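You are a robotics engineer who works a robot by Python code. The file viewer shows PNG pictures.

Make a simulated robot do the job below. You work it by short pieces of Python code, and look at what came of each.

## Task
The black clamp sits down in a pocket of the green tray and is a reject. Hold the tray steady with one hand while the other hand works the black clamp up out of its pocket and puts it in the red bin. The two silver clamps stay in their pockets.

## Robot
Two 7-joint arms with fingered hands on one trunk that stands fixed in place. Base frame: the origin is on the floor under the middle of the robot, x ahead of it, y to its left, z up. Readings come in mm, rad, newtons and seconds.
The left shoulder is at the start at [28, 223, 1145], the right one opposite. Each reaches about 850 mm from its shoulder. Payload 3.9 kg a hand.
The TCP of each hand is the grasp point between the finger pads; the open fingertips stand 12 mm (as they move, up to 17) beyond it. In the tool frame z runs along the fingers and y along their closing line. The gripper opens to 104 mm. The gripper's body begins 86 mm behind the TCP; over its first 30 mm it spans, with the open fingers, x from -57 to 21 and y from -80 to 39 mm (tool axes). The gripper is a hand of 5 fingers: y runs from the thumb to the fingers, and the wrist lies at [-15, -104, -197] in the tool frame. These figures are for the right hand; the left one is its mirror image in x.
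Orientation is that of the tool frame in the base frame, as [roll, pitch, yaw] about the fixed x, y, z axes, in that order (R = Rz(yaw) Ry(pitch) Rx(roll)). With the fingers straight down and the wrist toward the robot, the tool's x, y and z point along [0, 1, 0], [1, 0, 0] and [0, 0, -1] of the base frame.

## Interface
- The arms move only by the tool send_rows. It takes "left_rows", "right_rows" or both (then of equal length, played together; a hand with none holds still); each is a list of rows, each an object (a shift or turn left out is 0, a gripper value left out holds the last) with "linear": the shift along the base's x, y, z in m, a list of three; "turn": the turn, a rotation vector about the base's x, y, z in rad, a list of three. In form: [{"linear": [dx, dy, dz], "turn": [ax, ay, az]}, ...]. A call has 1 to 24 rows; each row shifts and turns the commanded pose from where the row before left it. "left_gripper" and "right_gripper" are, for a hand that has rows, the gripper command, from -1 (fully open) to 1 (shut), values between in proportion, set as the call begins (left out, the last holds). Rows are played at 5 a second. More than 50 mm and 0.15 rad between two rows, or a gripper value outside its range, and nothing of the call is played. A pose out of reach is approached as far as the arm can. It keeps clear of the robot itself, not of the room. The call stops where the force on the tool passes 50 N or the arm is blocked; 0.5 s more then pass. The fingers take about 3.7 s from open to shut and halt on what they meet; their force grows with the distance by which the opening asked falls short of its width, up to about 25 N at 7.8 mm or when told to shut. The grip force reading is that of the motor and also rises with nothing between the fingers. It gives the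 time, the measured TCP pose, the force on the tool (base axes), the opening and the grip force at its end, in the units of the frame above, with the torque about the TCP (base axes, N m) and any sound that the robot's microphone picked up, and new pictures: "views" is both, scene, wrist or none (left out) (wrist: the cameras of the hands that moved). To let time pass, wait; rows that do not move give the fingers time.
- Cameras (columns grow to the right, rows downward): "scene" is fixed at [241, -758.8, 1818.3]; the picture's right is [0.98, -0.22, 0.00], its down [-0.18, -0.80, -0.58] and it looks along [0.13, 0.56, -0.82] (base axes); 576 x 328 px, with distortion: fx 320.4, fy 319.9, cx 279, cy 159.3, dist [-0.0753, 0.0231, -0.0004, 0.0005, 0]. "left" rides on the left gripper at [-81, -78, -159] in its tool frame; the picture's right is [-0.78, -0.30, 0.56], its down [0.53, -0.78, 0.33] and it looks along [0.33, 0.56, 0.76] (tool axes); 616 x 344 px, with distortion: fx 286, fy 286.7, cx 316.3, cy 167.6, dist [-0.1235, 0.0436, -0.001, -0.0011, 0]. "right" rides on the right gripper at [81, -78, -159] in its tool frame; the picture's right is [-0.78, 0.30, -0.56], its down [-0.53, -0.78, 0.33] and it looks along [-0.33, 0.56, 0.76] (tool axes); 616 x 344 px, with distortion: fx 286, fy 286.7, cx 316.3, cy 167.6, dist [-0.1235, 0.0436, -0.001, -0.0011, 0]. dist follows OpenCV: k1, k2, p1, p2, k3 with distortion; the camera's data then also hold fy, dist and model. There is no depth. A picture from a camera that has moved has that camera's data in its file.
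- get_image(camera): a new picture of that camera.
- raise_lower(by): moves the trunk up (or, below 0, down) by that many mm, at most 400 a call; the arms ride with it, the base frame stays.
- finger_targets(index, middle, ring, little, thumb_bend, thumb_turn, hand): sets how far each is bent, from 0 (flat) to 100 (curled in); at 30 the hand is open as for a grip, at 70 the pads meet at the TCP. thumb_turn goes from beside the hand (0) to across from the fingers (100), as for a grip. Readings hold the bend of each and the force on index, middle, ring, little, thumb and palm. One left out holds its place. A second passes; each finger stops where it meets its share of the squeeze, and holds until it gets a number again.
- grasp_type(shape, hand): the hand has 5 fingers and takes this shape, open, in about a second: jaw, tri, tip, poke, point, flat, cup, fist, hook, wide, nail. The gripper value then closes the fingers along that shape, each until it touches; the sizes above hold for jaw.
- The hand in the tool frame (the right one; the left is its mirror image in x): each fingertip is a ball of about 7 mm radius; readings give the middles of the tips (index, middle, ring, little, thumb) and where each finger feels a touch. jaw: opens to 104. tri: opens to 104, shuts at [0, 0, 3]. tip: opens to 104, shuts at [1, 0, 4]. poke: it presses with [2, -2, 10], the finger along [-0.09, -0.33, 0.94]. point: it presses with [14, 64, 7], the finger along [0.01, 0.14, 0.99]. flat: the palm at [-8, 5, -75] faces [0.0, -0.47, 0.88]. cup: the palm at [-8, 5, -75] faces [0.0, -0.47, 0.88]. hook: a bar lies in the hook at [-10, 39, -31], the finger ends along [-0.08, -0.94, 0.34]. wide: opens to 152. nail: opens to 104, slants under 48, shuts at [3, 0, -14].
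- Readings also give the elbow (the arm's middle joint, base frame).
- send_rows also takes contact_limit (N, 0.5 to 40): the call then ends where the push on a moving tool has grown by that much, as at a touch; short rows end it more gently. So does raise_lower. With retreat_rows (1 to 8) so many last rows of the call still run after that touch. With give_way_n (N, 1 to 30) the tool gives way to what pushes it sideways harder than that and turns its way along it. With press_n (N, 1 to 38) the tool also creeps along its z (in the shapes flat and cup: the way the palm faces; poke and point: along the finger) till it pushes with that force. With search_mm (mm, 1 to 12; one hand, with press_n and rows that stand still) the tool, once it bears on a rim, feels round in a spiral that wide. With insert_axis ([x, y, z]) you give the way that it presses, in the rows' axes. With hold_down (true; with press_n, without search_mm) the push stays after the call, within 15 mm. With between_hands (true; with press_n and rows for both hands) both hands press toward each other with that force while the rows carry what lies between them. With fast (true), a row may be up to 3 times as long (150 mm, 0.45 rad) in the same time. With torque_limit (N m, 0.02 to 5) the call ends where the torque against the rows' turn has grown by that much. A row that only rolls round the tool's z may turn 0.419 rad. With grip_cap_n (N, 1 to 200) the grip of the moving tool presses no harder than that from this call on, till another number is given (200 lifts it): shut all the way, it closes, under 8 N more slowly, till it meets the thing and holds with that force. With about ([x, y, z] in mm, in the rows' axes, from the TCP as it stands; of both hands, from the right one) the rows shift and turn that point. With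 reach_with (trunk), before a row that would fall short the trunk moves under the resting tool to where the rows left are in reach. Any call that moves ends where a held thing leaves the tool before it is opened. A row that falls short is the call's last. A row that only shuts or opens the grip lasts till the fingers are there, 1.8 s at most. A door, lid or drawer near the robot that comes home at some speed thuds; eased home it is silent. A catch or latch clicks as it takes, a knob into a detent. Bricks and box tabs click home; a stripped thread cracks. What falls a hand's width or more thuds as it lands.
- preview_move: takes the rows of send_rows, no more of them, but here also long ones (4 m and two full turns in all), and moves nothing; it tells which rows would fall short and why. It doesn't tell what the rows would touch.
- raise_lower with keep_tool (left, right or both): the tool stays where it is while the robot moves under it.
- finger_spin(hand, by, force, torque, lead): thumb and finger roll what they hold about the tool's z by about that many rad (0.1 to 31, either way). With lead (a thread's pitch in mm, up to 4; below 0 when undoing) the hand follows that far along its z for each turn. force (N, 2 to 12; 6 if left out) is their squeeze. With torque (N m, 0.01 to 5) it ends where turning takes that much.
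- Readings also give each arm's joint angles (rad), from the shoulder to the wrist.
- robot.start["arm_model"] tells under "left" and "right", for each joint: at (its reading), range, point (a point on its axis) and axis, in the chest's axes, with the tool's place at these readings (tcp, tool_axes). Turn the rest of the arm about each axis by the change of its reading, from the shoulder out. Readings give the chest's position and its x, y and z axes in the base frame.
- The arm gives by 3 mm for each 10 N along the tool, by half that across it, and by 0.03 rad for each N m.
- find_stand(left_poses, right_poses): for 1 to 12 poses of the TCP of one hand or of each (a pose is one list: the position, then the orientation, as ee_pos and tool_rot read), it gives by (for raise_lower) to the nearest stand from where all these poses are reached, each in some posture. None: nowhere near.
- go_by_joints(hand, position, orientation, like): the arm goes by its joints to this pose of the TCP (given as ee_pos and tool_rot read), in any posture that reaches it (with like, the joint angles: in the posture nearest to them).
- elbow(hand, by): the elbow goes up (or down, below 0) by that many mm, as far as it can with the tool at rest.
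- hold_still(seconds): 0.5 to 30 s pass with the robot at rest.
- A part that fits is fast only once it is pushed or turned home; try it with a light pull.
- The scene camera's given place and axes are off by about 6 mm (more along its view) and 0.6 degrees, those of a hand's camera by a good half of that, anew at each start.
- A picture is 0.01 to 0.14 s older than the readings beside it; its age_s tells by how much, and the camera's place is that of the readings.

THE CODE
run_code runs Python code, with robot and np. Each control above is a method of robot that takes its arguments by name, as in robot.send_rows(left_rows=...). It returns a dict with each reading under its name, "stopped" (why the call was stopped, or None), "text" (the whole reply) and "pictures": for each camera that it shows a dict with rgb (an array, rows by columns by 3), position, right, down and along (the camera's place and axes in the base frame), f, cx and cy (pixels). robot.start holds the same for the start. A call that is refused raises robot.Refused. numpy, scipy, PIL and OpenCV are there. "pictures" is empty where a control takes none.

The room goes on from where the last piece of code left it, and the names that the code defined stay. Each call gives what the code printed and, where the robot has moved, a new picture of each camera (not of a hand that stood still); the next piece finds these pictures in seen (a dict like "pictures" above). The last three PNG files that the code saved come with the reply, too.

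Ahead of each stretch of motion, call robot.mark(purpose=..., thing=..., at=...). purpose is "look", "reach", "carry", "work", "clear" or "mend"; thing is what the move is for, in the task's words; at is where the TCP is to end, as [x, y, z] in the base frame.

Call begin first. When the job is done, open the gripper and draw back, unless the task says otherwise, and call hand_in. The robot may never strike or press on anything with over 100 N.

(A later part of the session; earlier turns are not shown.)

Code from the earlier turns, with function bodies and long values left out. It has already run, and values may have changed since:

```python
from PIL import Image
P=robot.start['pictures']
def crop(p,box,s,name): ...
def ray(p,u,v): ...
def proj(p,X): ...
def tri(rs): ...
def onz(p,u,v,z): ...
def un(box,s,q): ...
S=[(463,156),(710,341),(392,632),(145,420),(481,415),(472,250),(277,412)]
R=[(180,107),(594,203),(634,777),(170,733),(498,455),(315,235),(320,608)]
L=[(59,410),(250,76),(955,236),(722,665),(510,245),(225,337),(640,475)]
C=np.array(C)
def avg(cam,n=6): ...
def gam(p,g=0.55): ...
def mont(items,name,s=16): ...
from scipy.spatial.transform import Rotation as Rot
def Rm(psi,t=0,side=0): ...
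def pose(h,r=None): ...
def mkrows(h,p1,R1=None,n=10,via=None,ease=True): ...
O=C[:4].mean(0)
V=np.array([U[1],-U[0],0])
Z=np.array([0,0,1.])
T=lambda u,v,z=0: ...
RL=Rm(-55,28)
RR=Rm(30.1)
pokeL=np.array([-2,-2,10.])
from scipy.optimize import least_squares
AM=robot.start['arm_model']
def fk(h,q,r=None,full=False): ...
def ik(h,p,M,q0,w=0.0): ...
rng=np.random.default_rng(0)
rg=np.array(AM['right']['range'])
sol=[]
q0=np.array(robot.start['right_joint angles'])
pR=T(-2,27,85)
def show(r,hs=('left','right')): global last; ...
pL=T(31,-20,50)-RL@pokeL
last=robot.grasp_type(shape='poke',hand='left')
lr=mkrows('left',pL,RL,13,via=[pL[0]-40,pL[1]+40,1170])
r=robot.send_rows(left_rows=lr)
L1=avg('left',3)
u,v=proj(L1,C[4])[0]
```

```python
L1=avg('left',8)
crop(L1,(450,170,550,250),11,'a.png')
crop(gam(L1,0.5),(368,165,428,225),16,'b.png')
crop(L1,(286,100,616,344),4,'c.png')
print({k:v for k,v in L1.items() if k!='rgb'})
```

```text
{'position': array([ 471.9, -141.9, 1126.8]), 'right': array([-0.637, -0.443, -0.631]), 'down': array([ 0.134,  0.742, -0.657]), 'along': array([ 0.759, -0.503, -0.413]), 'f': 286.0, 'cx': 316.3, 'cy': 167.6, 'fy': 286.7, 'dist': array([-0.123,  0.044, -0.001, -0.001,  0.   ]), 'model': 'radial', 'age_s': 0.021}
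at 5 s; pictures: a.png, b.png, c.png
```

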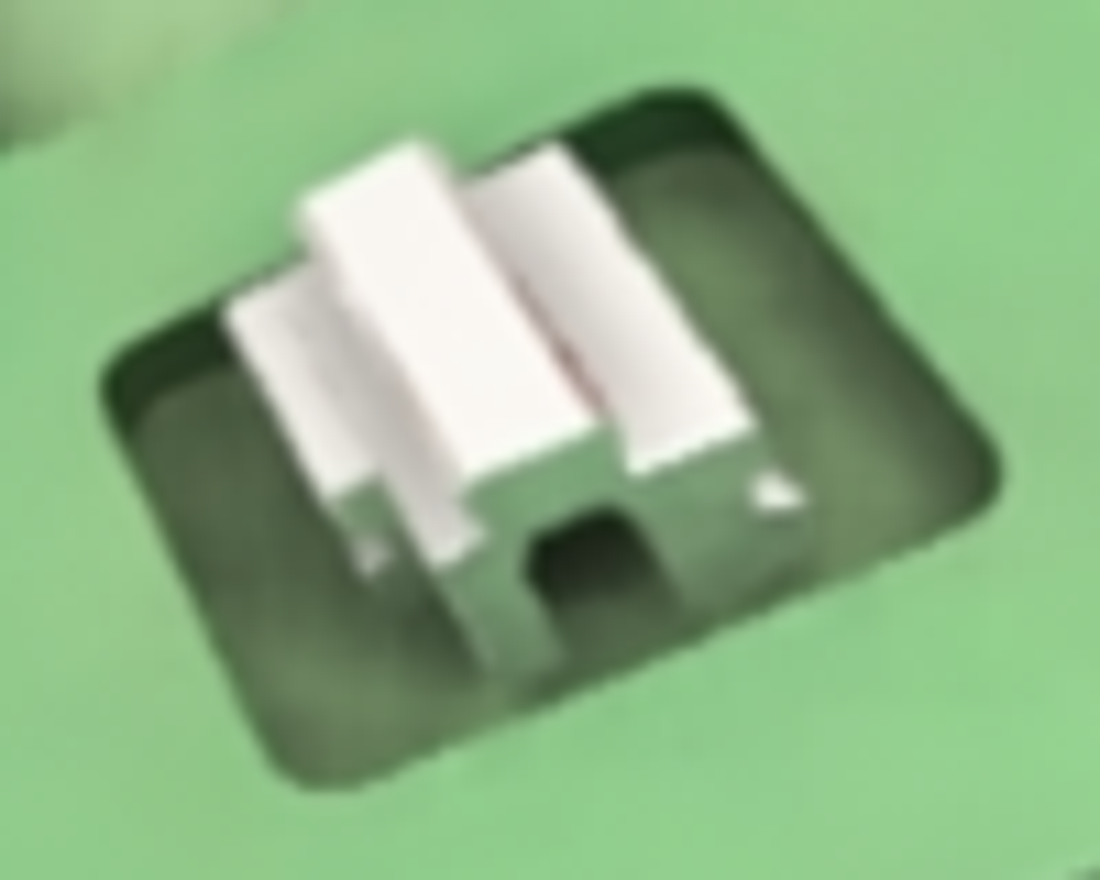

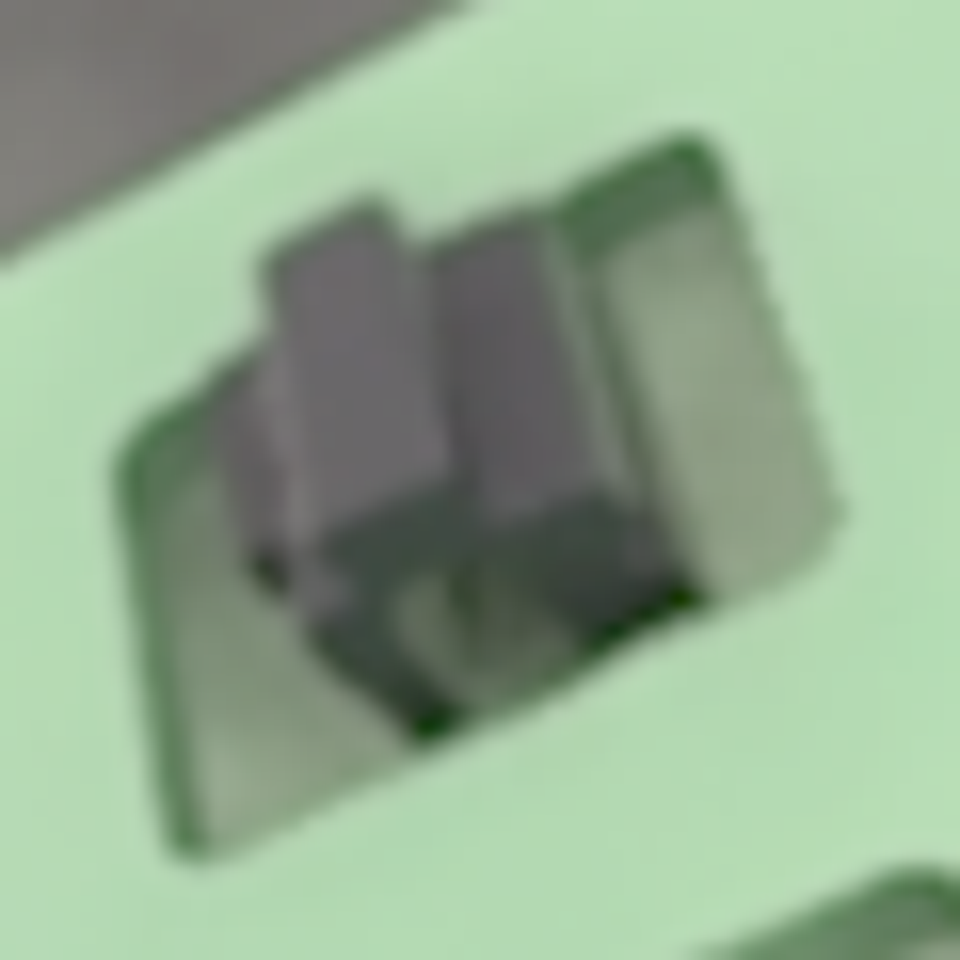

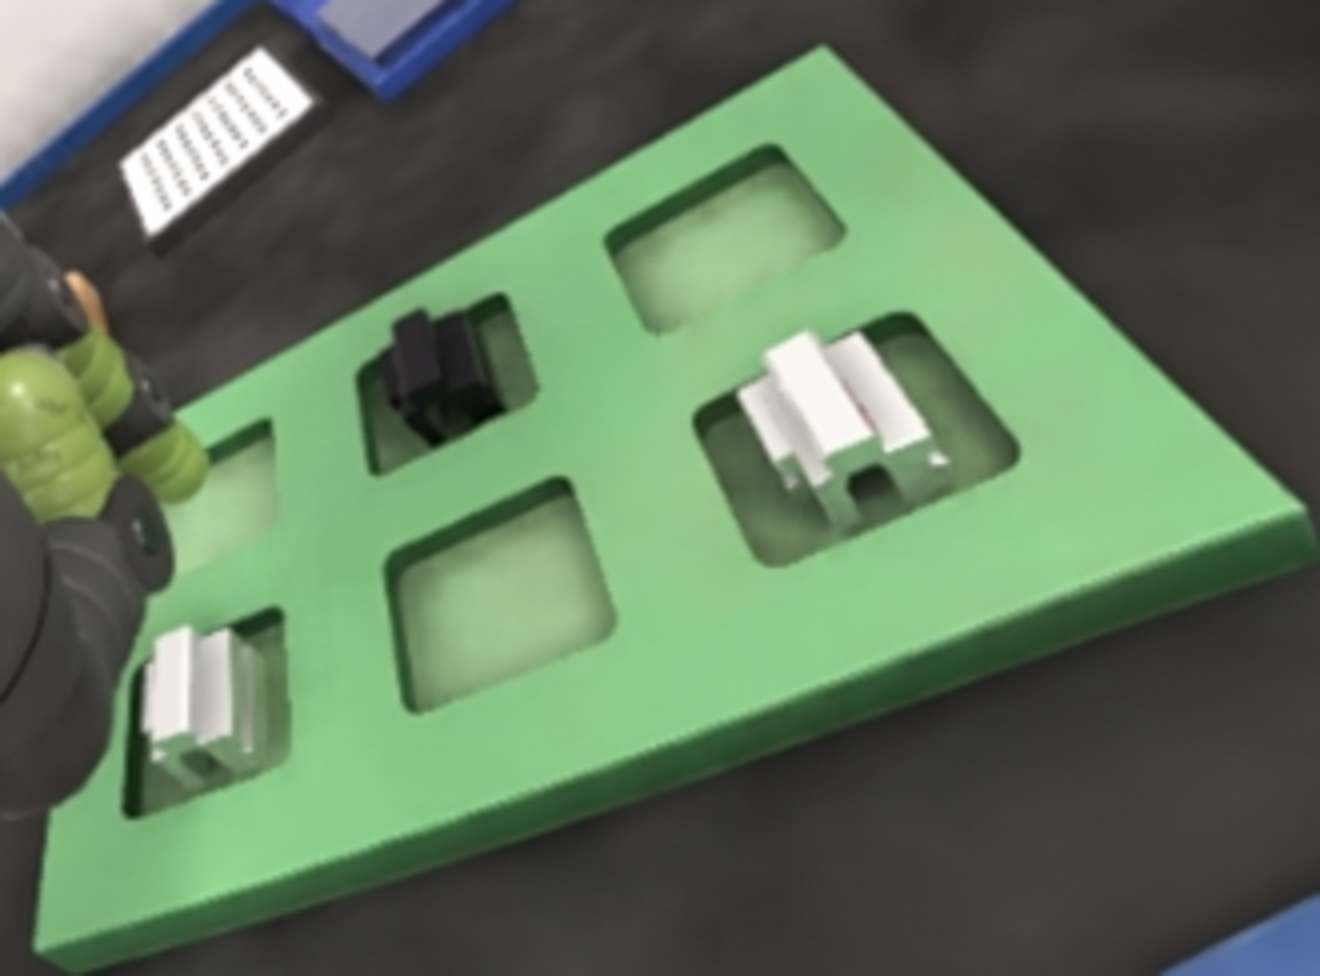

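```python
def adj(p,e):
    q=dict(p);M=np.stack([p['right'],p['down'],p['along']],1)
    q['position']=p['position']+M@e[:3];M2=M@Rot.from_rotvec(e[3:]).as_matrix()
    q['right'],q['down'],q['along']=M2.T;return q
sg=[(1,-1),(1,1),(-1,1),(-1,-1)]
obs=[]
for i in range(4):
    obs+=[('scene',P['scene'],i,un((300,120),8,S[i])),('right',P['right'],i,un((180,55),8,R[i])),('left',P['left'],i,un((410,60),6,L[i]))]
obs+=[('left',L1,i,un((286,100),4,q)) for i,q in [(0,(34,946)),(2,(824,43)),(3,(1306,506))]]
ci={'scene':6,'right':12,'left':18}
def tr(x,u,v,z=0):
    a=x[3];return x[:3]+u*np.array([np.cos(a),np.sin(a),0])+v*np.array([np.sin(a),-np.cos(a),0])+z*Z
def fit(obs,zt=None,known=()):
    def f(x):
        o=[]
        for c,p,i,q in obs:
            o+=list((proj(adj(p,x[ci[c]:ci[c]+6]),tr(x,sg[i][0]*x[4]/2,sg[i][1]*x[5]/2))[0]-q)/0.4)
        for c,p,X,q in known:
            o+=list((proj(adj(p,x[ci[c]:ci[c]+6]),X)[0]-q)/1.0)
        for c,k in (('scene',1),('right',.55),('left',.55)):
            e=x[ci[c]:ci[c]+6];o+=list(e[:3]/(4*k))+list(e[3:]/(0.007*k))
        if zt: o.append((x[2]-zt)/0.7)
        return np.array(o)
    s=least_squares(f,np.r_[O,0.525,201,130,np.zeros(18)],x_scale=np.r_[1,1,1,.01,1,1,[1,1,1,.003,.003,.003]*3])
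    print(s.x[:6],s.cost,np.sqrt(np.diag(np.linalg.inv(s.jac.T@s.jac)))[:6]);print(s.x[6:].reshape(3,6));return s.x
X=fit(obs)
def cam(c,p): return adj(p,X[ci[c]:ci[c]+6])
def uv(Pt):
    a=X[3];d=Pt-X[:3];return np.array([d[0]*np.cos(a)+d[1]*np.sin(a),d[0]*np.sin(a)-d[1]*np.cos(a),d[2]]).round(1)
l1=cam('left',L1)
print('pocket black',[uv(onz(l1,*un((368,165),16,q),X[2])) for q in [(105,440),(705,112),(862,545),(170,880)]])
print('pocket silver',[uv(onz(l1,*un((450,170),11,q),X[2])) for q in [(85,365),(695,65),(1025,490),(297,810)]])
for h in (3,5,7,9,11):
    print(h,'ridge s',[uv(onz(l1,*un((450,170),11,q),X[2]+h))[:2] for q in [(298,207),(418,135),(603,425),(463,488)]])
    print(h,'shldr s',[uv(onz(l1,*un((450,170),11,q),X[2]+h))[:2] for q in [(222,305),(555,140),(755,425),(330,500)]])
    print(h,'ridge b',[uv(onz(l1,*un((368,165),16,q),X[2]+h))[:2] for q in [(258,255),(378,192),(450,475),(312,540)]])
print('ridge centre silver',uv(tri([ray(l1,*un((450,170),11,(442,308))),ray(cam('left',P['left']),*un((410,60),6,(632,466))),ray(cam('scene',P['scene']),*un((300,120),8,(280,408)))])[0]))
print('ridge centre black',uv(tri([ray(l1,*un((368,165),16,(348,360))),ray(cam('left',P['left']),*un((410,60),6,(497,238))),ray(cam('right',P['right']),*un((180,55),8,(503,440)))])[0]))
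for d in (4,6,8): print('floor',d,uv(onz(l1,*un((286,100),4,(490,530)),X[2]-d)),uv(onz(l1,*un((286,100),4,(480,508)),X[2])))
for d in (10,12,14): print('bottom',d,uv(onz(l1,*un((286,100),4,(1316,562)),X[2]-d)))
```

```text
[ 600.228 -249.105  969.434    0.525  200.197  129.771] 10.244098798904615 [1.013 1.333 1.988 0.003 0.804 0.663]
[[-0.358 -0.967 -1.225  0.004  0.    -0.004]
 [ 0.816  0.877 -1.342 -0.    -0.     0.002]
 [-0.045  1.504  1.477 -0.004  0.     0.002]]
pocket black [array([19.6, 44.9,  0. ]), array([-18.9,  45. ,   0. ]), array([-19.3,   9.6,   0. ]), array([19.6, 10.1,  0. ])]
pocket silver [array([-41.8, -10.1,   0. ]), array([-80.5, -10. ,   0. ]), array([-80.3, -45.1,   0. ]), array([-41.9, -45.6,   0. ])]
3 ridge s [array([-57.4,  -8.9]), array([-65.4,  -8. ]), array([-65.2, -33.1]), array([-57.3, -33.1])]
3 shldr s [array([-50.8, -13.4]), array([-71.5, -13.2]), array([-71.4, -37.2]), array([-50.9, -30. ])]
3 ridge b [array([ 6.9, 49.2]), array([-0.9, 49. ]), array([-1. , 24.7]), array([ 7.2, 25.2])]
5 ridge s [array([-57.3, -10.9]), array([-65.2, -10. ]), array([-65. , -34.8]), array([-57.3, -34.7])]
5 shldr s [array([-50.8, -15.2]), array([-71.3, -15.1]), array([-71.2, -38.8]), array([-51. , -31.7])]
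5 ridge b [array([ 6.1, 46.5]), array([-1.6, 46.3]), array([-1.7, 22.3]), array([ 6.3, 22.8])]
7 ridge s [array([-57.3, -12.8]), array([-65.1, -11.9]), array([-64.9, -36.4]), array([-57.3, -36.3])]
7 shldr s [array([-50.9, -17.1]), array([-71.1, -17. ]), array([-71. , -40.3]), array([-51.1, -33.3])]
7 ridge b [array([ 5.3, 43.8]), array([-2.3, 43.6]), array([-2.5, 19.9]), array([ 5.5, 20.4])]
9 ridge s [array([-57.3, -14.7]), array([-65. , -13.9]), array([-64.8, -38. ]), array([-57.3, -37.9])]
9 shldr s [array([-51., -19.]), array([-70.9, -18.9]), array([-70.8, -41.9]), array([-51.1, -35. ])]
9 ridge b [array([ 4.5, 41.1]), array([-3. , 40.9]), array([-3.2, 17.5]), array([ 4.7, 18. ])]
11 ridge s [array([-57.3, -16.7]), array([-64.9, -15.8]), array([-64.7, -39.6]), array([-57.3, -39.6])]
11 shldr s [array([-51. , -20.9]), array([-70.7, -20.7]), array([-70.6, -43.5]), array([-51.2, -36.7])]
11 ridge b [array([ 3.6, 38.5]), array([-3.7, 38.2]), array([-3.9, 15.2]), array([ 3.9, 15.6])]
ridge centre silver [-61.2 -27.7  11.1]
ridge centre black [ 0.2 26.4 10.7]
floor 4 [ -1.1 -11.6  -4. ] [-1.6 -9.4  0. ]
floor 6 [-0.4 -9.8 -6. ] [-1.6 -9.4  0. ]
floor 8 [ 0.3 -8.  -8. ] [-1.6 -9.4  0. ]
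bottom 10 [-99.1 -66.  -10. ]
bottom 12 [-99.6 -64.9 -12. ]
bottom 14 [-100.1  -63.8  -14. ]
at 5 s; pictures: none, as the robot has not moved
```

```python
T=lambda u,v,z=0:tr(X,u,v,z)
print(Rm(30,0,20)[:,2]@V)
for psi,t,side in [(30,0,15),(30,0,22),(30,0,30),(25,0,20),(20,0,15)]:
    M=Rm(psi,t,side);pR=T(0,29,70)
    for via in ([pR[0]-20,pR[1]-30,1260],None,[400,-340,1180]):
        rr=mkrows('right',pR,M,16,via=via)
        print(psi,t,side,via is None or np.round(via),robot.preview_move(right_rows=rr+[{'linear':[0,0,-0.03]}]*2)['text'].split('\n')[0][:230])
    for q0_ in ([1.5,0.85,-1.2,1.34,-1.7,1.1,-2.9],[1.9,0.85,-1.86,1.34,-1.3,.86,-2.9],[-0.99,2.4,0.79,1.34,-.95,.65,-2.9]):
        print('   ',ik('right',T(0,29,10),M,np.array(q0_)))
```

```text
-0.34201962239933303
30 0 15 [ 595. -304. 1260.] right hand would fall short: row 11, 12, 13, 14, 15, 18 (row 11: joint 1, 7 at its end (1 is at the shoulder); short by 23.0 mm and 0.035 rad; another posture of the arm reaches the last pose; with reach_with the robot looks for a
30 0 15 True right hand would fall short: row 12, 13, 14, 15, 16 (row 12: joint 1, 7 at its end (1 is at the shoulder); short by 10.0 mm and 0.017 rad; another posture of the arm reaches the last pose; with reach_with the robot looks for a pla
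30 0 15 [ 400 -340 1180] right hand would fall short: row 12, 13, 14, 15, 16 (row 12: joint 1, 7 at its end (1 is at the shoulder); short by 11.0 mm and 0.017 rad; another posture of the arm reaches the last pose; with reach_with the robot looks for a pla
    (array([ 1.506,  0.89 , -1.29 ,  1.373, -1.571,  1.064, -2.992]), np.float64(0.38224358667717995))
    (array([ 1.507,  0.89 , -1.29 ,  1.373, -1.571,  1.064, -2.992]), np.float64(0.3822435857767338))
    (array([-1.142,  2.272,  1.074,  1.43 , -1.24 ,  0.721, -2.992]), np.float64(0.45006734248115704))
30 0 22 [ 595. -304. 1260.] right hand would fall short: row 11, 12, 13, 14, 15, 17 (row 11: joint 1, 7 at its end (1 is at the shoulder); short by 30.0 mm and 0.052 rad; another posture of the arm reaches the last pose; with reach_with the robot looks for a
30 0 22 True right hand would fall short: row 12, 13, 14, 15, 16, 18 (row 12: joint 1, 7 at its end (1 is at the shoulder); short by 21.0 mm and 0.035 rad; another posture of the arm reaches the last pose; with reach_with the robot looks for a
30 0 22 [ 400 -340 1180] right hand would fall short: row 12, 13, 14, 15, 16, 18 (row 12: joint 1, 7 at its end (1 is at the shoulder); short by 23.0 mm and 0.035 rad; another posture of the arm reaches the last pose; with reach_with the robot looks for a
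    (array([ 1.372,  0.859, -1.069,  1.322, -1.571,  1.157, -2.992]), np.float64(0.44817780681646624))
    (array([ 1.372,  0.859, -1.069,  1.322, -1.571,  1.157, -2.992]), np.float64(0.4481778067976613))
    (array([-1.142,  2.262,  1.067,  1.414, -1.14 ,  0.72 , -2.992]), np.float64(0.5625326272786929))
30 0 30 [ 595. -304. 1260.] right hand would fall short: row 11, 12, 13, 14, 15, 16, 18 (row 11: joint 1, 7 at its end (1 is at the shoulder); short by 34.0 mm and 0.07 rad; another posture of the arm reaches the last pose; with reach_with the robot looks fo
30 0 30 True right hand would fall short: row 12, 13, 14, 15, 16, 18 (row 12: joint 1, 7 at its end (1 is at the shoulder); short by 32.0 mm and 0.052 rad; another posture of the arm reaches the last pose; with reach_with the robot looks for a
30 0 30 [ 400 -340 1180] right hand would fall short: row 12, 13, 14, 15, 16, 18 (row 12: joint 1, 7 at its end (1 is at the shoulder); short by 35.0 mm and 0.052 rad; another posture of the arm reaches the last pose; with reach_with the robot looks for a
    (array([ 1.249,  0.806, -0.841,  1.255, -1.571,  1.259, -2.992]), np.float64(0.506975674668655))
    (array([ 1.249,  0.806, -0.841,  1.255, -1.571,  1.259, -2.992]), np.float64(0.5069756744720091))
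    (array([-1.142,  2.25 ,  1.057,  1.394, -1.024,  0.724, -2.992]), np.float64(0.6888312682484724))
25 0 20 [ 595. -304. 1260.] right hand would fall short: row 12, 13, 14, 15, 17 (row 12: joint 1, 7 at its end (1 is at the shoulder); short by 21.0 mm and 0.035 rad; another posture of the arm reaches the last pose; with reach_with the robot looks for a pla
25 0 20 True right hand would fall short: row 13, 14, 15, 16, 18 (row 13: joint 1, 7 at its end (1 is at the shoulder); short by 17.0 mm and 0.017 rad; another posture of the arm reaches the last pose; with reach_with the robot looks for a pla
25 0 20 [ 400 -340 1180] right hand would fall short: row 13, 14, 15, 16, 18 (row 13: joint 1, 7 at its end (1 is at the shoulder); short by 18.0 mm and 0.017 rad; another posture of the arm reaches the last pose; with reach_with the robot looks for a pla
    (array([ 1.392,  0.865, -1.105,  1.312, -1.571,  1.131, -2.992]), np.float64(0.28066378283079685))
    (array([ 1.392,  0.865, -1.105,  1.312, -1.571,  1.131, -2.992]), np.float64(0.2806637832813437))
    (array([-1.142,  2.267,  1.055,  1.394, -1.128,  0.71 , -2.992]), np.float64(0.39291516722086883))
20 0 15 [ 595. -304. 1260.] right hand would fall short: row 14, 15, 18 (row 14: joint 1, 7 at its end (1 is at the shoulder); short by 12.0 mm and 0.017 rad; another posture of the arm reaches the last pose; with reach_with the robot looks for a place from 
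20 0 15 True right hand would fall short: row 15, 16 (row 15: joint 1, 7 at its end (1 is at the shoulder); short by 11.0 mm and 0.017 rad; another posture of the arm reaches the last pose; with reach_with the robot looks for a place from whic
20 0 15 [ 400 -340 1180] right hand would fall short: row 15, 16 (row 15: joint 1, 7 at its end (1 is at the shoulder); short by 12.0 mm and 0.017 rad; another posture of the arm reaches the last pose; with reach_with the robot looks for a place from whic
    (array([ 1.466,  0.875, -1.224,  1.313, -1.571,  1.084, -2.992]), np.float64(0.08390830581109238))
    (array([ 1.466,  0.875, -1.224,  1.313, -1.571,  1.084, -2.992]), np.float64(0.0839083062355997))
    (array([-1.142,  2.284,  1.047,  1.372, -1.155,  0.712, -2.992]), np.float64(0.1757589084051416))
at 5 s; pictures: scene
```

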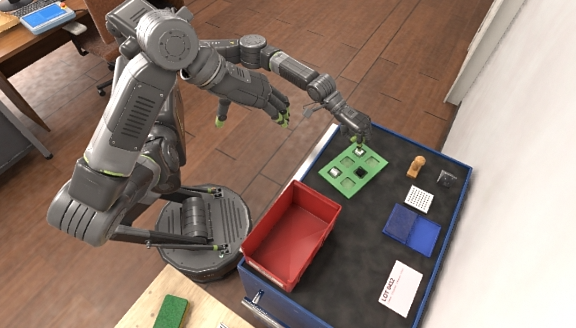

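```python
RR=Rm(30.1)
robot.mark(purpose='reach',thing='black clamp',at=T(0,29,10).tolist())
last=robot.grasp_type(shape='tip',hand='right')
pR=T(-5,31,135)
q1,e=ik('right',pR,RR,np.array([1.7,0.85,-1.3,1.25,1.6,-1.25,-0.06]));print(q1,e)
try:
    r=robot.go_by_joints(hand='right',position=pR.tolist(),orientation=Rot.from_matrix(RR).as_euler('xyz').tolist(),like=q1.tolist());show(r);print(r['text'][:300])
except robot.Refused as ex: print('refused',ex)
```

```text
[ 1.779  0.797 -1.296  1.23   1.593 -1.32  -0.08 ] 9.741075321160977e-08
t 12.1 stopped: None
  left ee_pos [620.9, -213.9, 1023.5]
  left tool_rot [2.656, -0.001, 0.612]
  left ft_force [-0.7, 1.4, -0.3]
  left torque [0.0, -0.01, -0.01]
  left opening 0.2
  left grip_force 0.0
  left finger forces [0.0, 0.1, 0.1, 0.0, 0.1, 0.0]
  left fingertips [[-2.8, 1.1, 3.0], [9.0, -3.8, -47.3], [24.8, -6.6, -54.9], [36.9, -8.6, -61.6], [-5.8, -2.9, -41.0]]
  left bend [71.0, 93.0, 95.0, 96.0, 100.0, 100.0]
  left joint angles [1.583, -0.016, -1.459, 1.028, 1.325, -0.513, 0.159]
  right ee_pos [611.2, -278.7, 1104.6]
  right tool_rot [3.139, -0.001, 2.094]
  right ft_force [0.2, 0.1, -1.0]
  right torque [0.0, 0.02, -0.01]
  right opening 97.6
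  right grip_force 0.1
  right finger forces [0.0, 0.0, 0.0, 0.1, 0.0, 0.0]
  right fingertips [[-0.1, 57.3, 1.4], [-9.0, -4.1, -46.8], [-25.3, -7.8, -54.2], [-36.3, -7.7, -61.8], [-0.4, -60.4, 2.0]]
  right bend [31.0, 93.0, 95.0, 96.0, 30.0, 97.0]
  right joint angles [1.74, 0.792, -1.215, 1.244, 1.545, -1.358, -0.07]
  chest [-8.8, -2.4, 1147.9]
time: 12.1
left_ee_pos: [620.9, -213.9, 1023.5]
left_tool_rot: [2.656, -0.001, 0.612]
left_ft_force: [-0.7, 1.4, -0.3]
left_torque: [0.0, -0.01, -0.01]
left_opening: 0.2
left_grip_force: 0.0
left_shape: poke
left_bend: [71.0, 93.0, 95.0, 96.0, 100.0, 100.0]
left_finger forces: [0.0, 0.1, 0.1, 0.0, 0
at 12 s; pictures: scene, right
```

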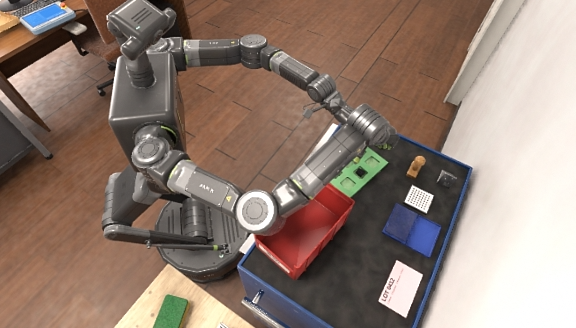

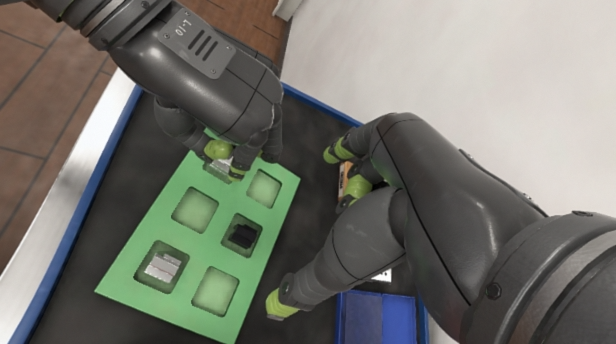

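```python
print(last['text'])
S2=avg('scene',3);R2=avg('right',4);L2=avg('left',3)
a=Image.fromarray(P['scene']['rgb']).crop((220,150,380,310)).resize((800,800),Image.BICUBIC)
b=Image.fromarray(S2['rgb']).crop((220,150,380,310)).resize((800,800),Image.BICUBIC)
Image.fromarray(np.hstack([a,b])).save('a.png')
Image.fromarray(np.vstack([L1['rgb'],L2['rgb']])).resize((1232,1376)).save('b.png')
crop(R2,(80,100,380,344),4,'c.png')
print(fk('right',last['right_joint angles'],full=True)[2])
```

```text
time: 12.1
left_ee_pos: [620.9, -213.9, 1023.5]
left_tool_rot: [2.656, -0.001, 0.612]
left_ft_force: [-0.7, 1.4, -0.3]
left_torque: [0.0, -0.01, -0.01]
left_opening: 0.2
left_grip_force: 0.0
left_shape: poke
left_bend: [71.0, 93.0, 95.0, 96.0, 100.0, 100.0]
left_finger forces: [0.0, 0.1, 0.1, 0.0, 0.1, 0.0]
left_fingertips: [[-2.8, 1.1, 3.0], [9.0, -3.8, -47.3], [24.8, -6.6, -54.9], [36.9, -8.6, -61.6], [-5.8, -2.9, -41.0]]
left_joint angles: [1.583, -0.016, -1.459, 1.028, 1.325, -0.513, 0.159]
left_elbow: [354.3, 197.0, 1129.3]
right_ee_pos: [611.2, -278.7, 1104.6]
right_tool_rot: [3.139, -0.001, 2.094]
right_ft_force: [0.2, 0.1, -1.0]
right_torque: [0.0, 0.02, -0.01]
right_opening: 97.6
right_grip_force: 0.1
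right_shape: tip
right_bend: [31.0, 93.0, 95.0, 96.0, 30.0, 97.0]
right_finger forces: [0.0, 0.0, 0.0, 0.1, 0.0, 0.0]
right_fingertips: [[-0.1, 57.3, 1.4], [-9.0, -4.1, -46.8], [-25.3, -7.8, -54.2], [-36.3, -7.7, -61.8], [-0.4, -60.4, 2.0]]
right_joint angles: [1.74, 0.792, -1.215, 1.244, 1.545, -1.358, -0.07]
right_elbow: [268.3, -443.0, 1178.9]
trunk travel left (down, up): [-262.0, 129.0]
chest position: [-8.8, -2.4, 1147.9]
chest axes: [[0.998, 0.0001, -0.0639], [0.0, 1.0, 0.0019], [0.0639, -0.0019, 0.998]]
[[  31.178 -153.798 1145.955]
 [  31.205 -223.398 1145.949]
 [  99.868 -293.352 1153.185]
 [ 272.617 -443.331 1178.442]
 [ 361.003 -422.823 1217.663]
 [ 529.169 -341.607 1303.677]
 [ 557.852 -325.108 1259.779]]
at 17 s; pictures: a.png, b.png, c.png
```

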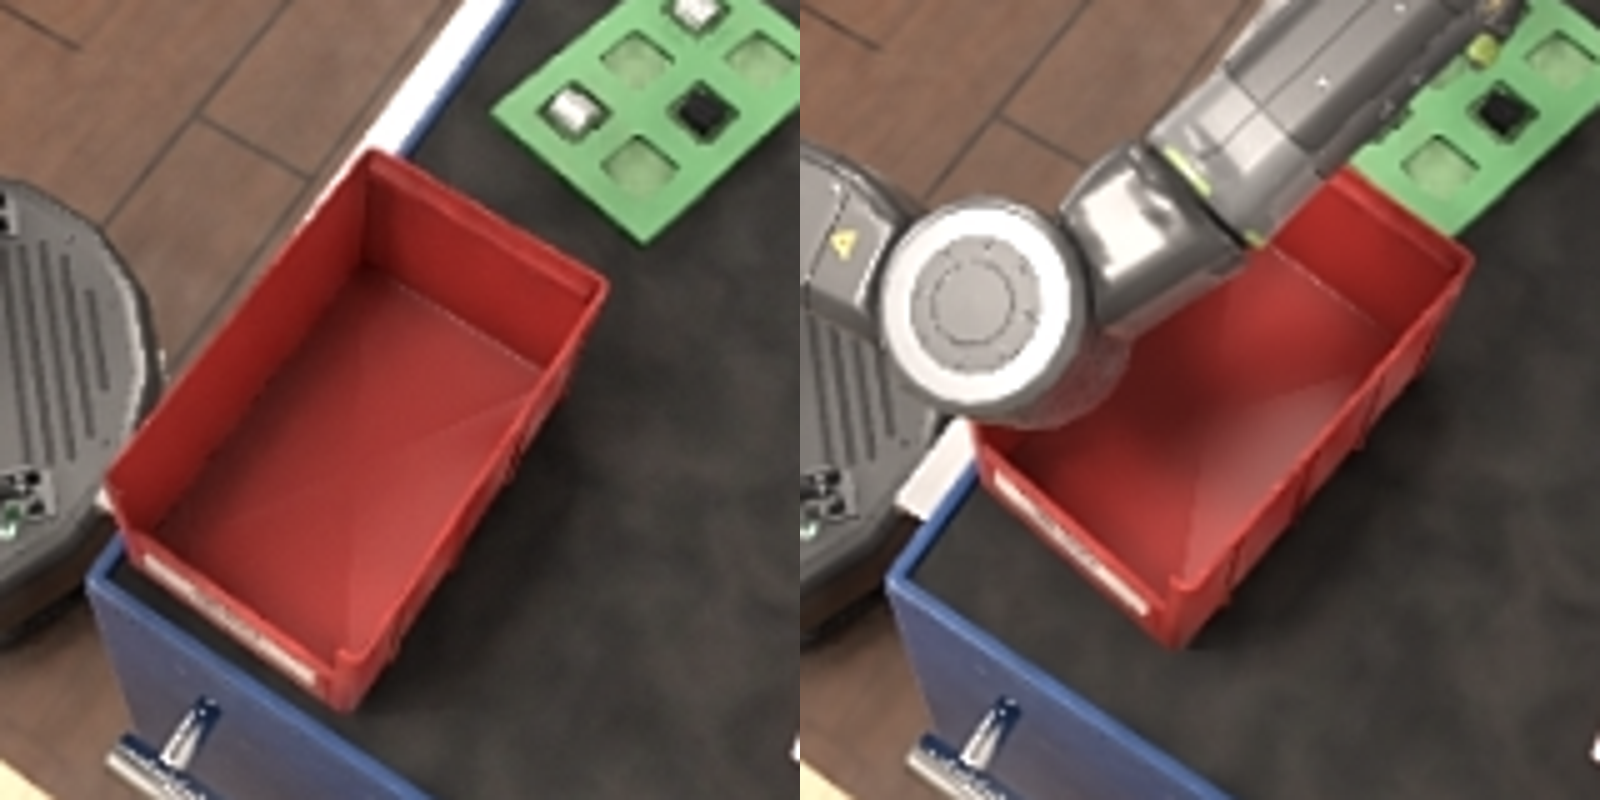

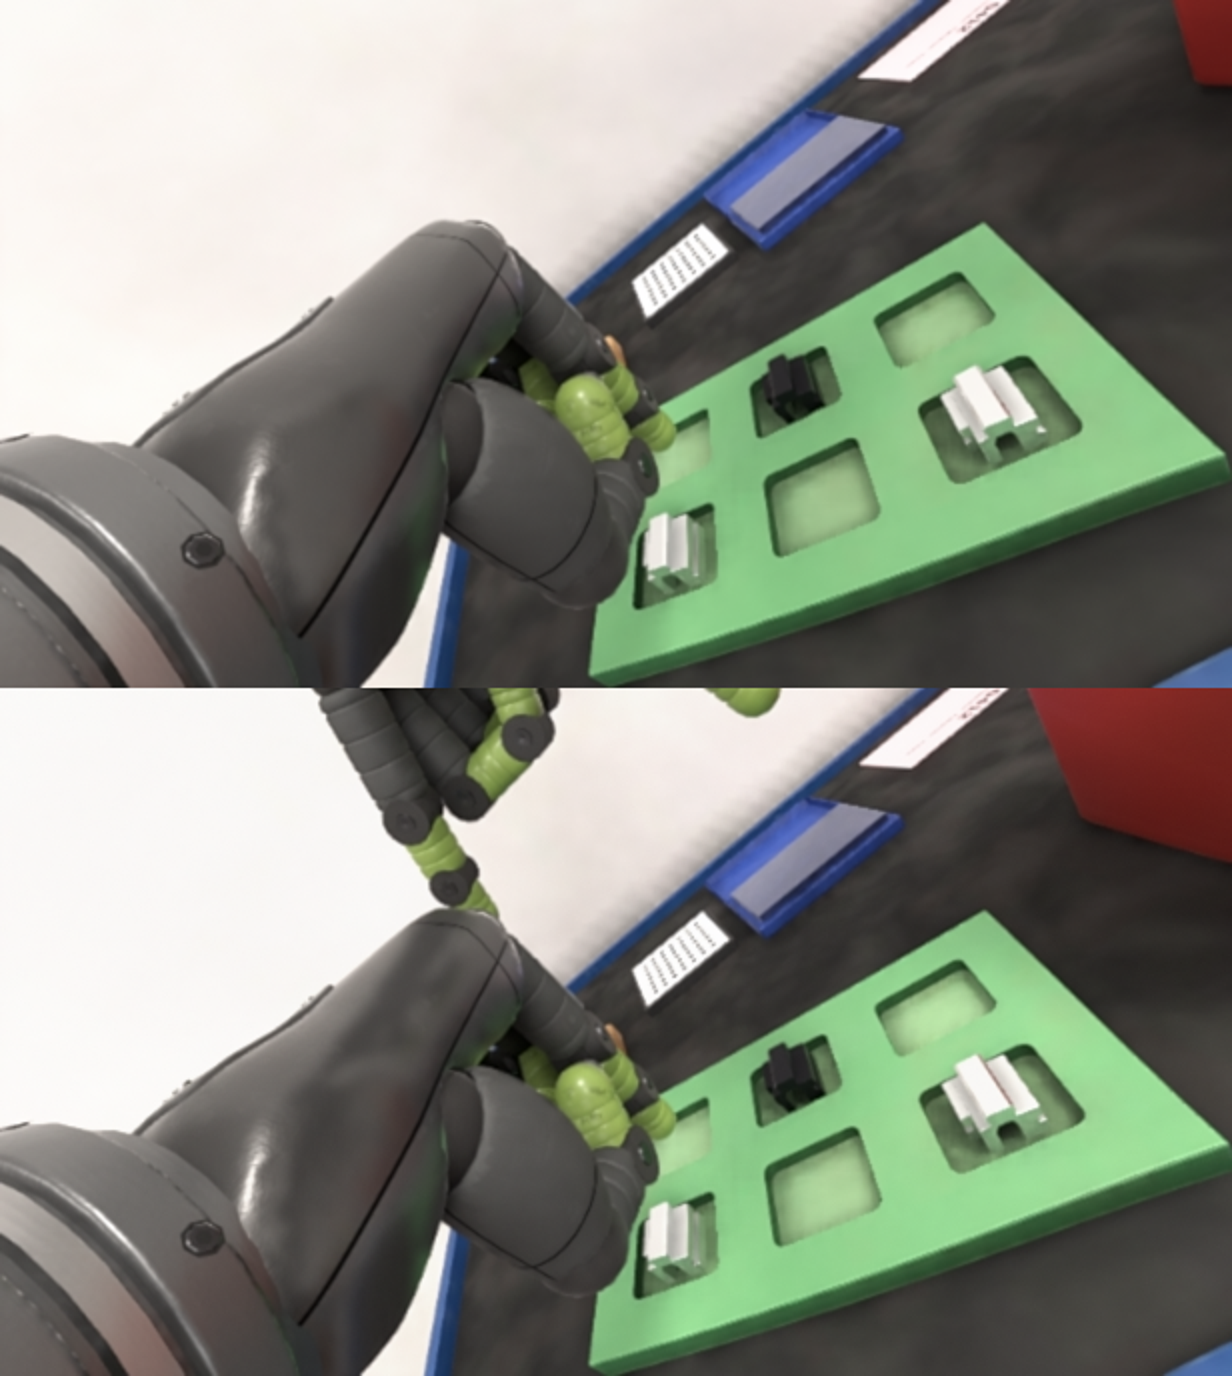

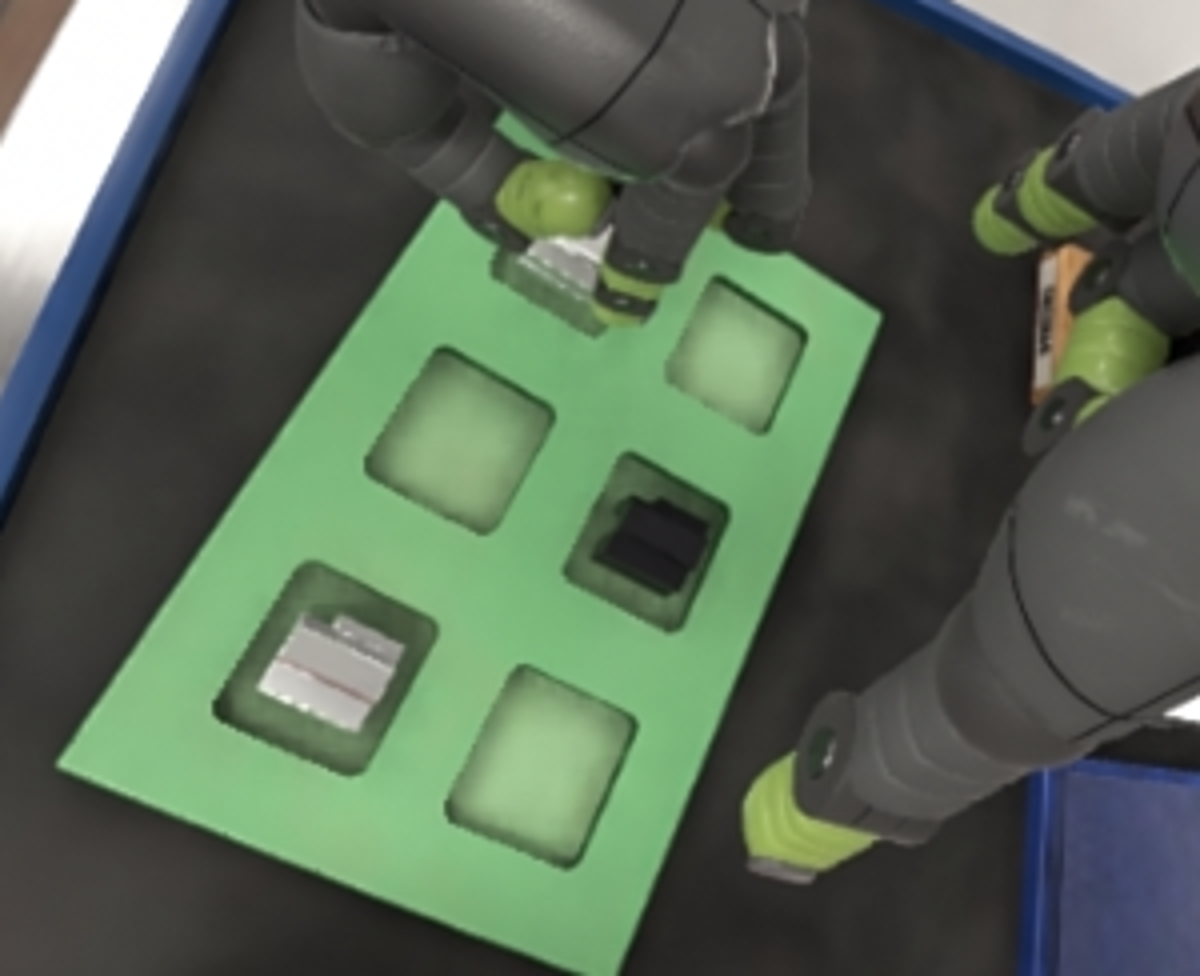

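```python
obs2=obs+[('right',R2,1,un((80,100),4,(883,316))),('right',R2,3,un((80,100),4,(56,767)))]
X=fit(obs2)
sc=cam('scene',P['scene'])
for s,r_ in [((297,320),(392,680)),((487,427),(675,624))]:
    print(tri([ray(sc,*un((220,100),4,s)),ray(cam('right',P['right']),*un((130,20),4,r_))]))
zb=1079
B0=np.array([onz(sc,*un((220,150),5,q),zb) for q in [(368,148),(611,283),(360,662),(103,478)]])
B1=np.array([onz(sc,*un((220,150),5,q),zb) for q in [(675,258),(395,590)]])
print(B0,B1)
a0=B0[1]-B0[2];a1=B1[0]-B1[1];print(np.linalg.norm(a0),np.linalg.norm(a1),np.linalg.norm(B0[1]-B0[0]))
th=np.arctan2(a1[1],a1[0])-np.arctan2(a0[1],a0[0]);print(np.degrees(np.arctan2(a0[1],a0[0])),np.degrees(th))
Rb=Rot.from_rotvec([0,0,th]).as_matrix()
Bn=(B0-B0[1:3].mean(0))@Rb.T+B1.mean(0);print(Bn,Bn.mean(0),B0.mean(0),Bn.mean(0)-B0.mean(0))
print([uv(b) for b in Bn])
print('foot corner',onz(cam('left',L1),598,42,X[2]-12),onz(cam('left',L2),540.5,65,X[2]-12))
r2=cam('right',R2)
print([uv(onz(r2,*un((80,100),4,q),X[2])) for q in [(624,446),(734,510),(677,638),(559,574)]])
```

```text
[ 600.888 -248.305  968.414    0.526  200.859  130.347] 13.2524747691701 [0.838 1.106 1.748 0.003 0.75  0.6  ]
[[-0.497 -0.871 -1.867  0.004  0.001 -0.004]
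 [ 0.848  2.431 -4.898  0.001 -0.     0.002]
 [-0.116  3.034  1.026 -0.003 -0.002  0.001]]
(array([ 380.469, -319.748, 1080.507]), [0.3, 0.3])
(array([ 479.89 , -425.686, 1082.082]), [0.1, 0.1])
[[ 379.058 -317.37  1079.   ]
 [ 482.09  -424.179 1079.   ]
 [ 310.305 -581.816 1079.   ]
 [ 210.312 -471.555 1079.   ]] [[ 519.615 -417.638 1079.   ]
 [ 333.758 -553.575 1079.   ]]
233.15098057494663 230.26418930443134 148.4037932999121
42.54077256376889 -6.3589115008519
[[ 430.212 -299.222 1079.   ]
 [ 520.78  -416.786 1079.   ]
 [ 332.593 -554.427 1079.   ]
 [ 245.427 -433.769 1079.   ]] [ 382.253 -426.051 1079.   ] [ 345.441 -448.73  1079.   ] [36.812 22.679  0.   ]
[array([-173.2,  -41.6,  110.6]), array([-153.9,  105.5,  110.6]), array([-385.7,  130.1,  110.6]), array([-400.5,  -18. ,  110.6])]
foot corner [ 474.998 -426.898  956.414] [ 515.057 -423.681  956.414]
[array([19.9,  9.5,  0. ]), array([19.3, 45.5,  0. ]), array([-19.4,  45.2,   0. ]), array([-18.5,   9.5,   0. ])]
at 17 s; pictures: none, as the robot has not moved
```

```python
pv=robot.preview_move(right_rows=mkrows('right',T(0,30,10),RR,8))
print({k:v for k,v in pv.items() if k not in('pictures',)})
def elbow_geom(q):
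    pts=fk('right',q,full=True)[2]
    a=np.cross(pts[3]-pts[1],pts[5]-pts[3]);a/=np.linalg.norm(a);return pts[3],a*np.sign(a[2])
e,a=elbow_geom(last['right_joint angles']);e=np.array(last['right_elbow']);print(e,a)
for h in (-70,-60,-50,0,50,60,70): print(h,(proj(sc,e+a*h)[0]+.5-[220,150])*5+[800,0])
q0=np.array(robot.start['right_joint angles']);qn=np.array(last['right_joint angles'])
for s in np.linspace(.5,1,11):
    e,a=elbow_geom(q0+s*(qn-q0));low=e-60*a;d=-(Z-a*a[2]);low=low+42*d/np.linalg.norm(d);print(round(s,2),e.round(),low.round())
q=qn.copy()
for z in np.linspace(130,10,7):
    q,_=ik('right',T(0,30,z),RR,q);print(z,q,elbow_geom(q))
```

```text
{'stopped': None, 'text': 'every row is in reach\nright fingertips at the last pose, as now bent (base frame): [[666.0, -245.0, 976.0], [617.0, -284.0, 1025.0], [623.0, -299.0, 1033.0], [628.0, -309.0, 1040.0], [564.0, -304.0, 977.0]]', 'every row is in reach': '', 'right fingertips at the last pose, as now bent (base frame)': [[666.0, -245.0, 976.0], [617.0, -284.0, 1025.0], [623.0, -299.0, 1033.0], [628.0, -309.0, 1040.0], [564.0, -304.0, 977.0]]}
[ 268.3 -443.  1178.9] [-0.345 -0.245  0.906]
-70 [1050.156  327.263]
-60 [1043.657  324.968]
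-50 [1036.999  322.616]
0 [1001.103  309.921]
50 [960.205 295.425]
60 [951.333 292.277]
70 [942.207 289.036]
0.5 [  59. -550. 1150.] [  67. -550. 1077.]
0.55 [  81. -548. 1138.] [  87. -547. 1065.]
0.6 [ 103. -543. 1130.] [ 108. -542. 1057.]
0.65 [ 127. -537. 1125.] [ 130. -535. 1052.]
0.7 [ 151. -528. 1123.] [ 152. -527. 1050.]
0.75 [ 174. -518. 1125.] [ 175. -518. 1051.]
0.8 [ 197. -506. 1130.] [ 196. -507. 1056.]
0.85 [ 219. -492. 1138.] [ 216. -495. 1064.]
0.9 [ 239. -477. 1149.] [ 234. -482. 1076.]
0.95 [ 257. -461. 1162.] [ 249. -467. 1090.]
1.0 [ 273. -443. 1178.] [ 262. -451. 1106.]
130.0 [ 1.726  0.786 -1.219  1.239  1.541 -1.341 -0.072] (array([ 274.421, -441.807, 1175.099]), array([-0.329, -0.244,  0.912]))
110.0 [ 1.688  0.804 -1.225  1.27   1.532 -1.304 -0.065] (array([ 271.485, -446.076, 1165.592]), array([-0.294, -0.235,  0.926]))
90.0 [ 1.651  0.819 -1.233  1.296  1.522 -1.266 -0.06 ] (array([ 268.657, -449.699, 1156.462]), array([-0.258, -0.227,  0.939]))
70.0 [ 1.615  0.832 -1.241  1.318  1.511 -1.227 -0.056] (array([ 265.98 , -452.709, 1147.661]), array([-0.22 , -0.219,  0.951]))
50.0 [ 1.578  0.842 -1.249  1.335  1.5   -1.188 -0.054] (array([ 263.496, -455.13 , 1139.141]), array([-0.182, -0.211,  0.96 ]))
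30.0 [ 1.543  0.85  -1.258  1.348  1.488 -1.149 -0.054] (array([ 261.24 , -456.982, 1130.854]), array([-0.143, -0.203,  0.969]))
10.0 [ 1.507  0.856 -1.267  1.356  1.476 -1.11  -0.054] (array([ 259.238, -458.278, 1122.751]), array([-0.103, -0.196,  0.975]))
at 19 s; pictures: scene
```

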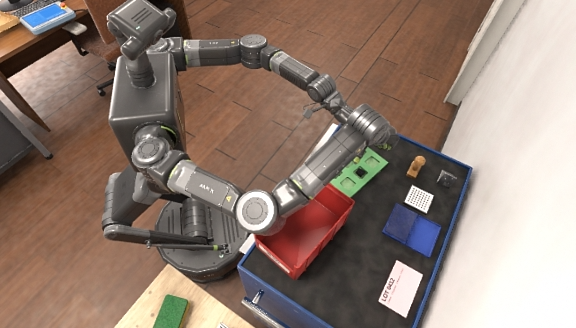

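```python
p,M=pose('left');tip=p+M@np.array(last['left_fingertips'][0]);print(uv(tip))
tgt=p+(T(31,-24,7+8)-tip)
robot.mark(purpose='reach',thing='green tray',at=(tgt-8*Z).tolist())
r=robot.send_rows(left_rows=mkrows('left',tgt,None,4));last=r
robot.mark(purpose='work',thing='green tray (hold it steady)',at=(tgt-8*Z).tolist())
r=robot.send_rows(left_rows=[{'linear':[0,0,0]}]*8,press_n=12,hold_down=True,insert_axis=[0,0,-1]);show(r,['left']);print(r['text'][-500:])
p,M=pose('left');tip=p+M@np.array(last['left_fingertips'][0]);print(tip,uv(tip))
```

```text
[ 32.  -17.1  52.9]
t 23.2 stopped: None
  left ee_pos [614.1, -206.6, 978.2]
  left tool_rot [2.644, 0.001, 0.612]
  left ft_force [-2.8, 2.4, 12.1]
  left torque [-0.14, -0.01, -0.03]
  left opening 0.2
  left grip_force 0.0
  left finger forces [12.3, 0.1, 0.0, 0.0, 0.0, 0.0]
  left fingertips [[-2.2, 1.3, 4.0], [9.0, -3.8, -47.3], [24.8, -6.6, -54.9], [36.9, -8.6, -61.6], [-5.8, -2.9, -41.0]]
  left bend [71.0, 93.0, 95.0, 96.0, 100.0, 100.0]
  left joint angles [1.51, 0.019, -1.504, 1.077, 1.23, -0.433, 0.223]
  chest [-12.0, -1.2, 1146.8]
s: [0.0, 0.0, 0.1, 0.0, 0.1, 0.1]
right_fingertips: [[-0.1, 57.3, 1.4], [-9.0, -4.1, -46.8], [-25.3, -7.8, -54.2], [-36.3, -7.7, -61.8], [-0.4, -60.4, 2.0]]
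right_joint angles: [1.737, 0.789, -1.215, 1.236, 1.545, -1.356, -0.075]
right_elbow: [268.1, -443.0, 1177.1]
left joints allow a turn about the tool's z of: [0.0, 0.0]
trunk travel left (down, up): [-262.0, 129.0]
chest position: [-12.0, -1.2, 1146.8]
chest axes: [[0.9981, 0.0001, -0.0619], [-0.0001, 1.0, 0.0008], [0.0619, -0.0008, 0.9981]]
[ 614.05  -210.363  975.308] [ 30.4 -26.2   6.9]
at 23 s; pictures: scene, left
```

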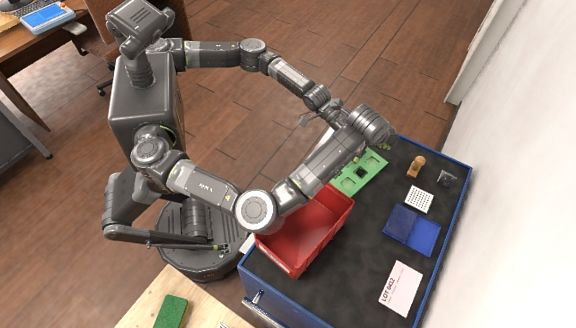

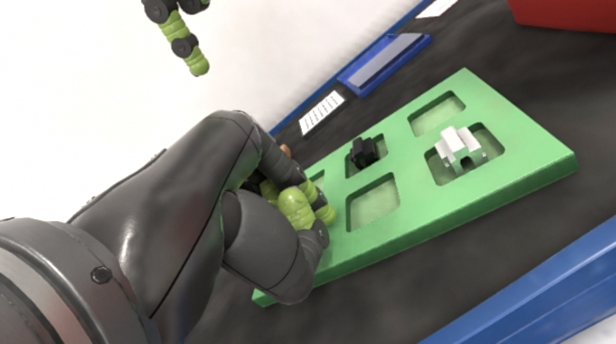

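```python
robot.mark(purpose='reach',thing='black clamp',at=T(0,30,10).tolist())
r=robot.elbow(hand='right',by=65);last=r;print(r['stopped'],r['right_elbow'],r['right_joint angles'],r['left_ft_force'])
RR=Rm(30.1,0,-4)
if r['right_elbow'][2]>1220:
    r=robot.send_rows(right_rows=mkrows('right',T(0,30,45),RR,10),right_gripper=0.36);show(r);print(r['right_elbow'])
    R3=avg('right',3);L3=avg('left',3)
    crop(R3,(180,120,420,320),5,'a.png');crop(L3,(260,40,460,240),5,'b.png')
```

```text
None [249.1, -442.7, 1242.4] [2.08, 0.801, -1.82, 1.237, 1.906, -1.101, -0.115] [4.0, -0.1, 13.8]
t 28.0 stopped: None
  left ee_pos [616.4, -207.8, 981.2]
  left tool_rot [2.644, 0.001, 0.611]
  left ft_force [-0.3, -1.7, 11.8]
  left torque [-0.07, 0.07, -0.01]
  left opening 0.2
  left grip_force 0.1
  left finger forces [12.0, 0.0, 0.1, 0.0, 0.0, 0.1]
  left fingertips [[-4.0, -5.4, 0.1], [9.0, -3.8, -47.3], [24.8, -6.6, -54.9], [36.9, -8.6, -61.6], [-5.8, -2.9, -41.0]]
  left bend [73.0, 93.0, 95.0, 96.0, 100.0, 100.0]
  left joint angles [1.515, 0.016, -1.501, 1.075, 1.236, -0.436, 0.222]
  right ee_pos [615.3, -274.2, 1013.0]
  right tool_rot [3.141, 0.065, 2.095]
  right ft_force [-0.3, 0.3, -0.3]
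  right torque [0.01, -0.01, 0.04]
  right opening 33.5
  right grip_force 0.1
  right finger forces [0.0, 0.0, 0.1, 0.0, 0.0, 0.0]
  right fingertips [[0.8, 23.1, 3.7], [-9.0, -2.6, -46.7], [-25.3, -7.8, -54.2], [-36.2, -7.7, -61.3], [0.4, -23.9, 3.2]]
  right bend [57.0, 93.0, 95.0, 96.0, 58.0, 100.0]
  right joint angles [1.965, 0.841, -1.892, 1.381, 1.747, -0.899, -0.028]
  chest [-11.5, -2.6, 1147.2]
[251.0, -451.1, 1215.1]
at 28 s; pictures: scene, right, a.png, b.png
```

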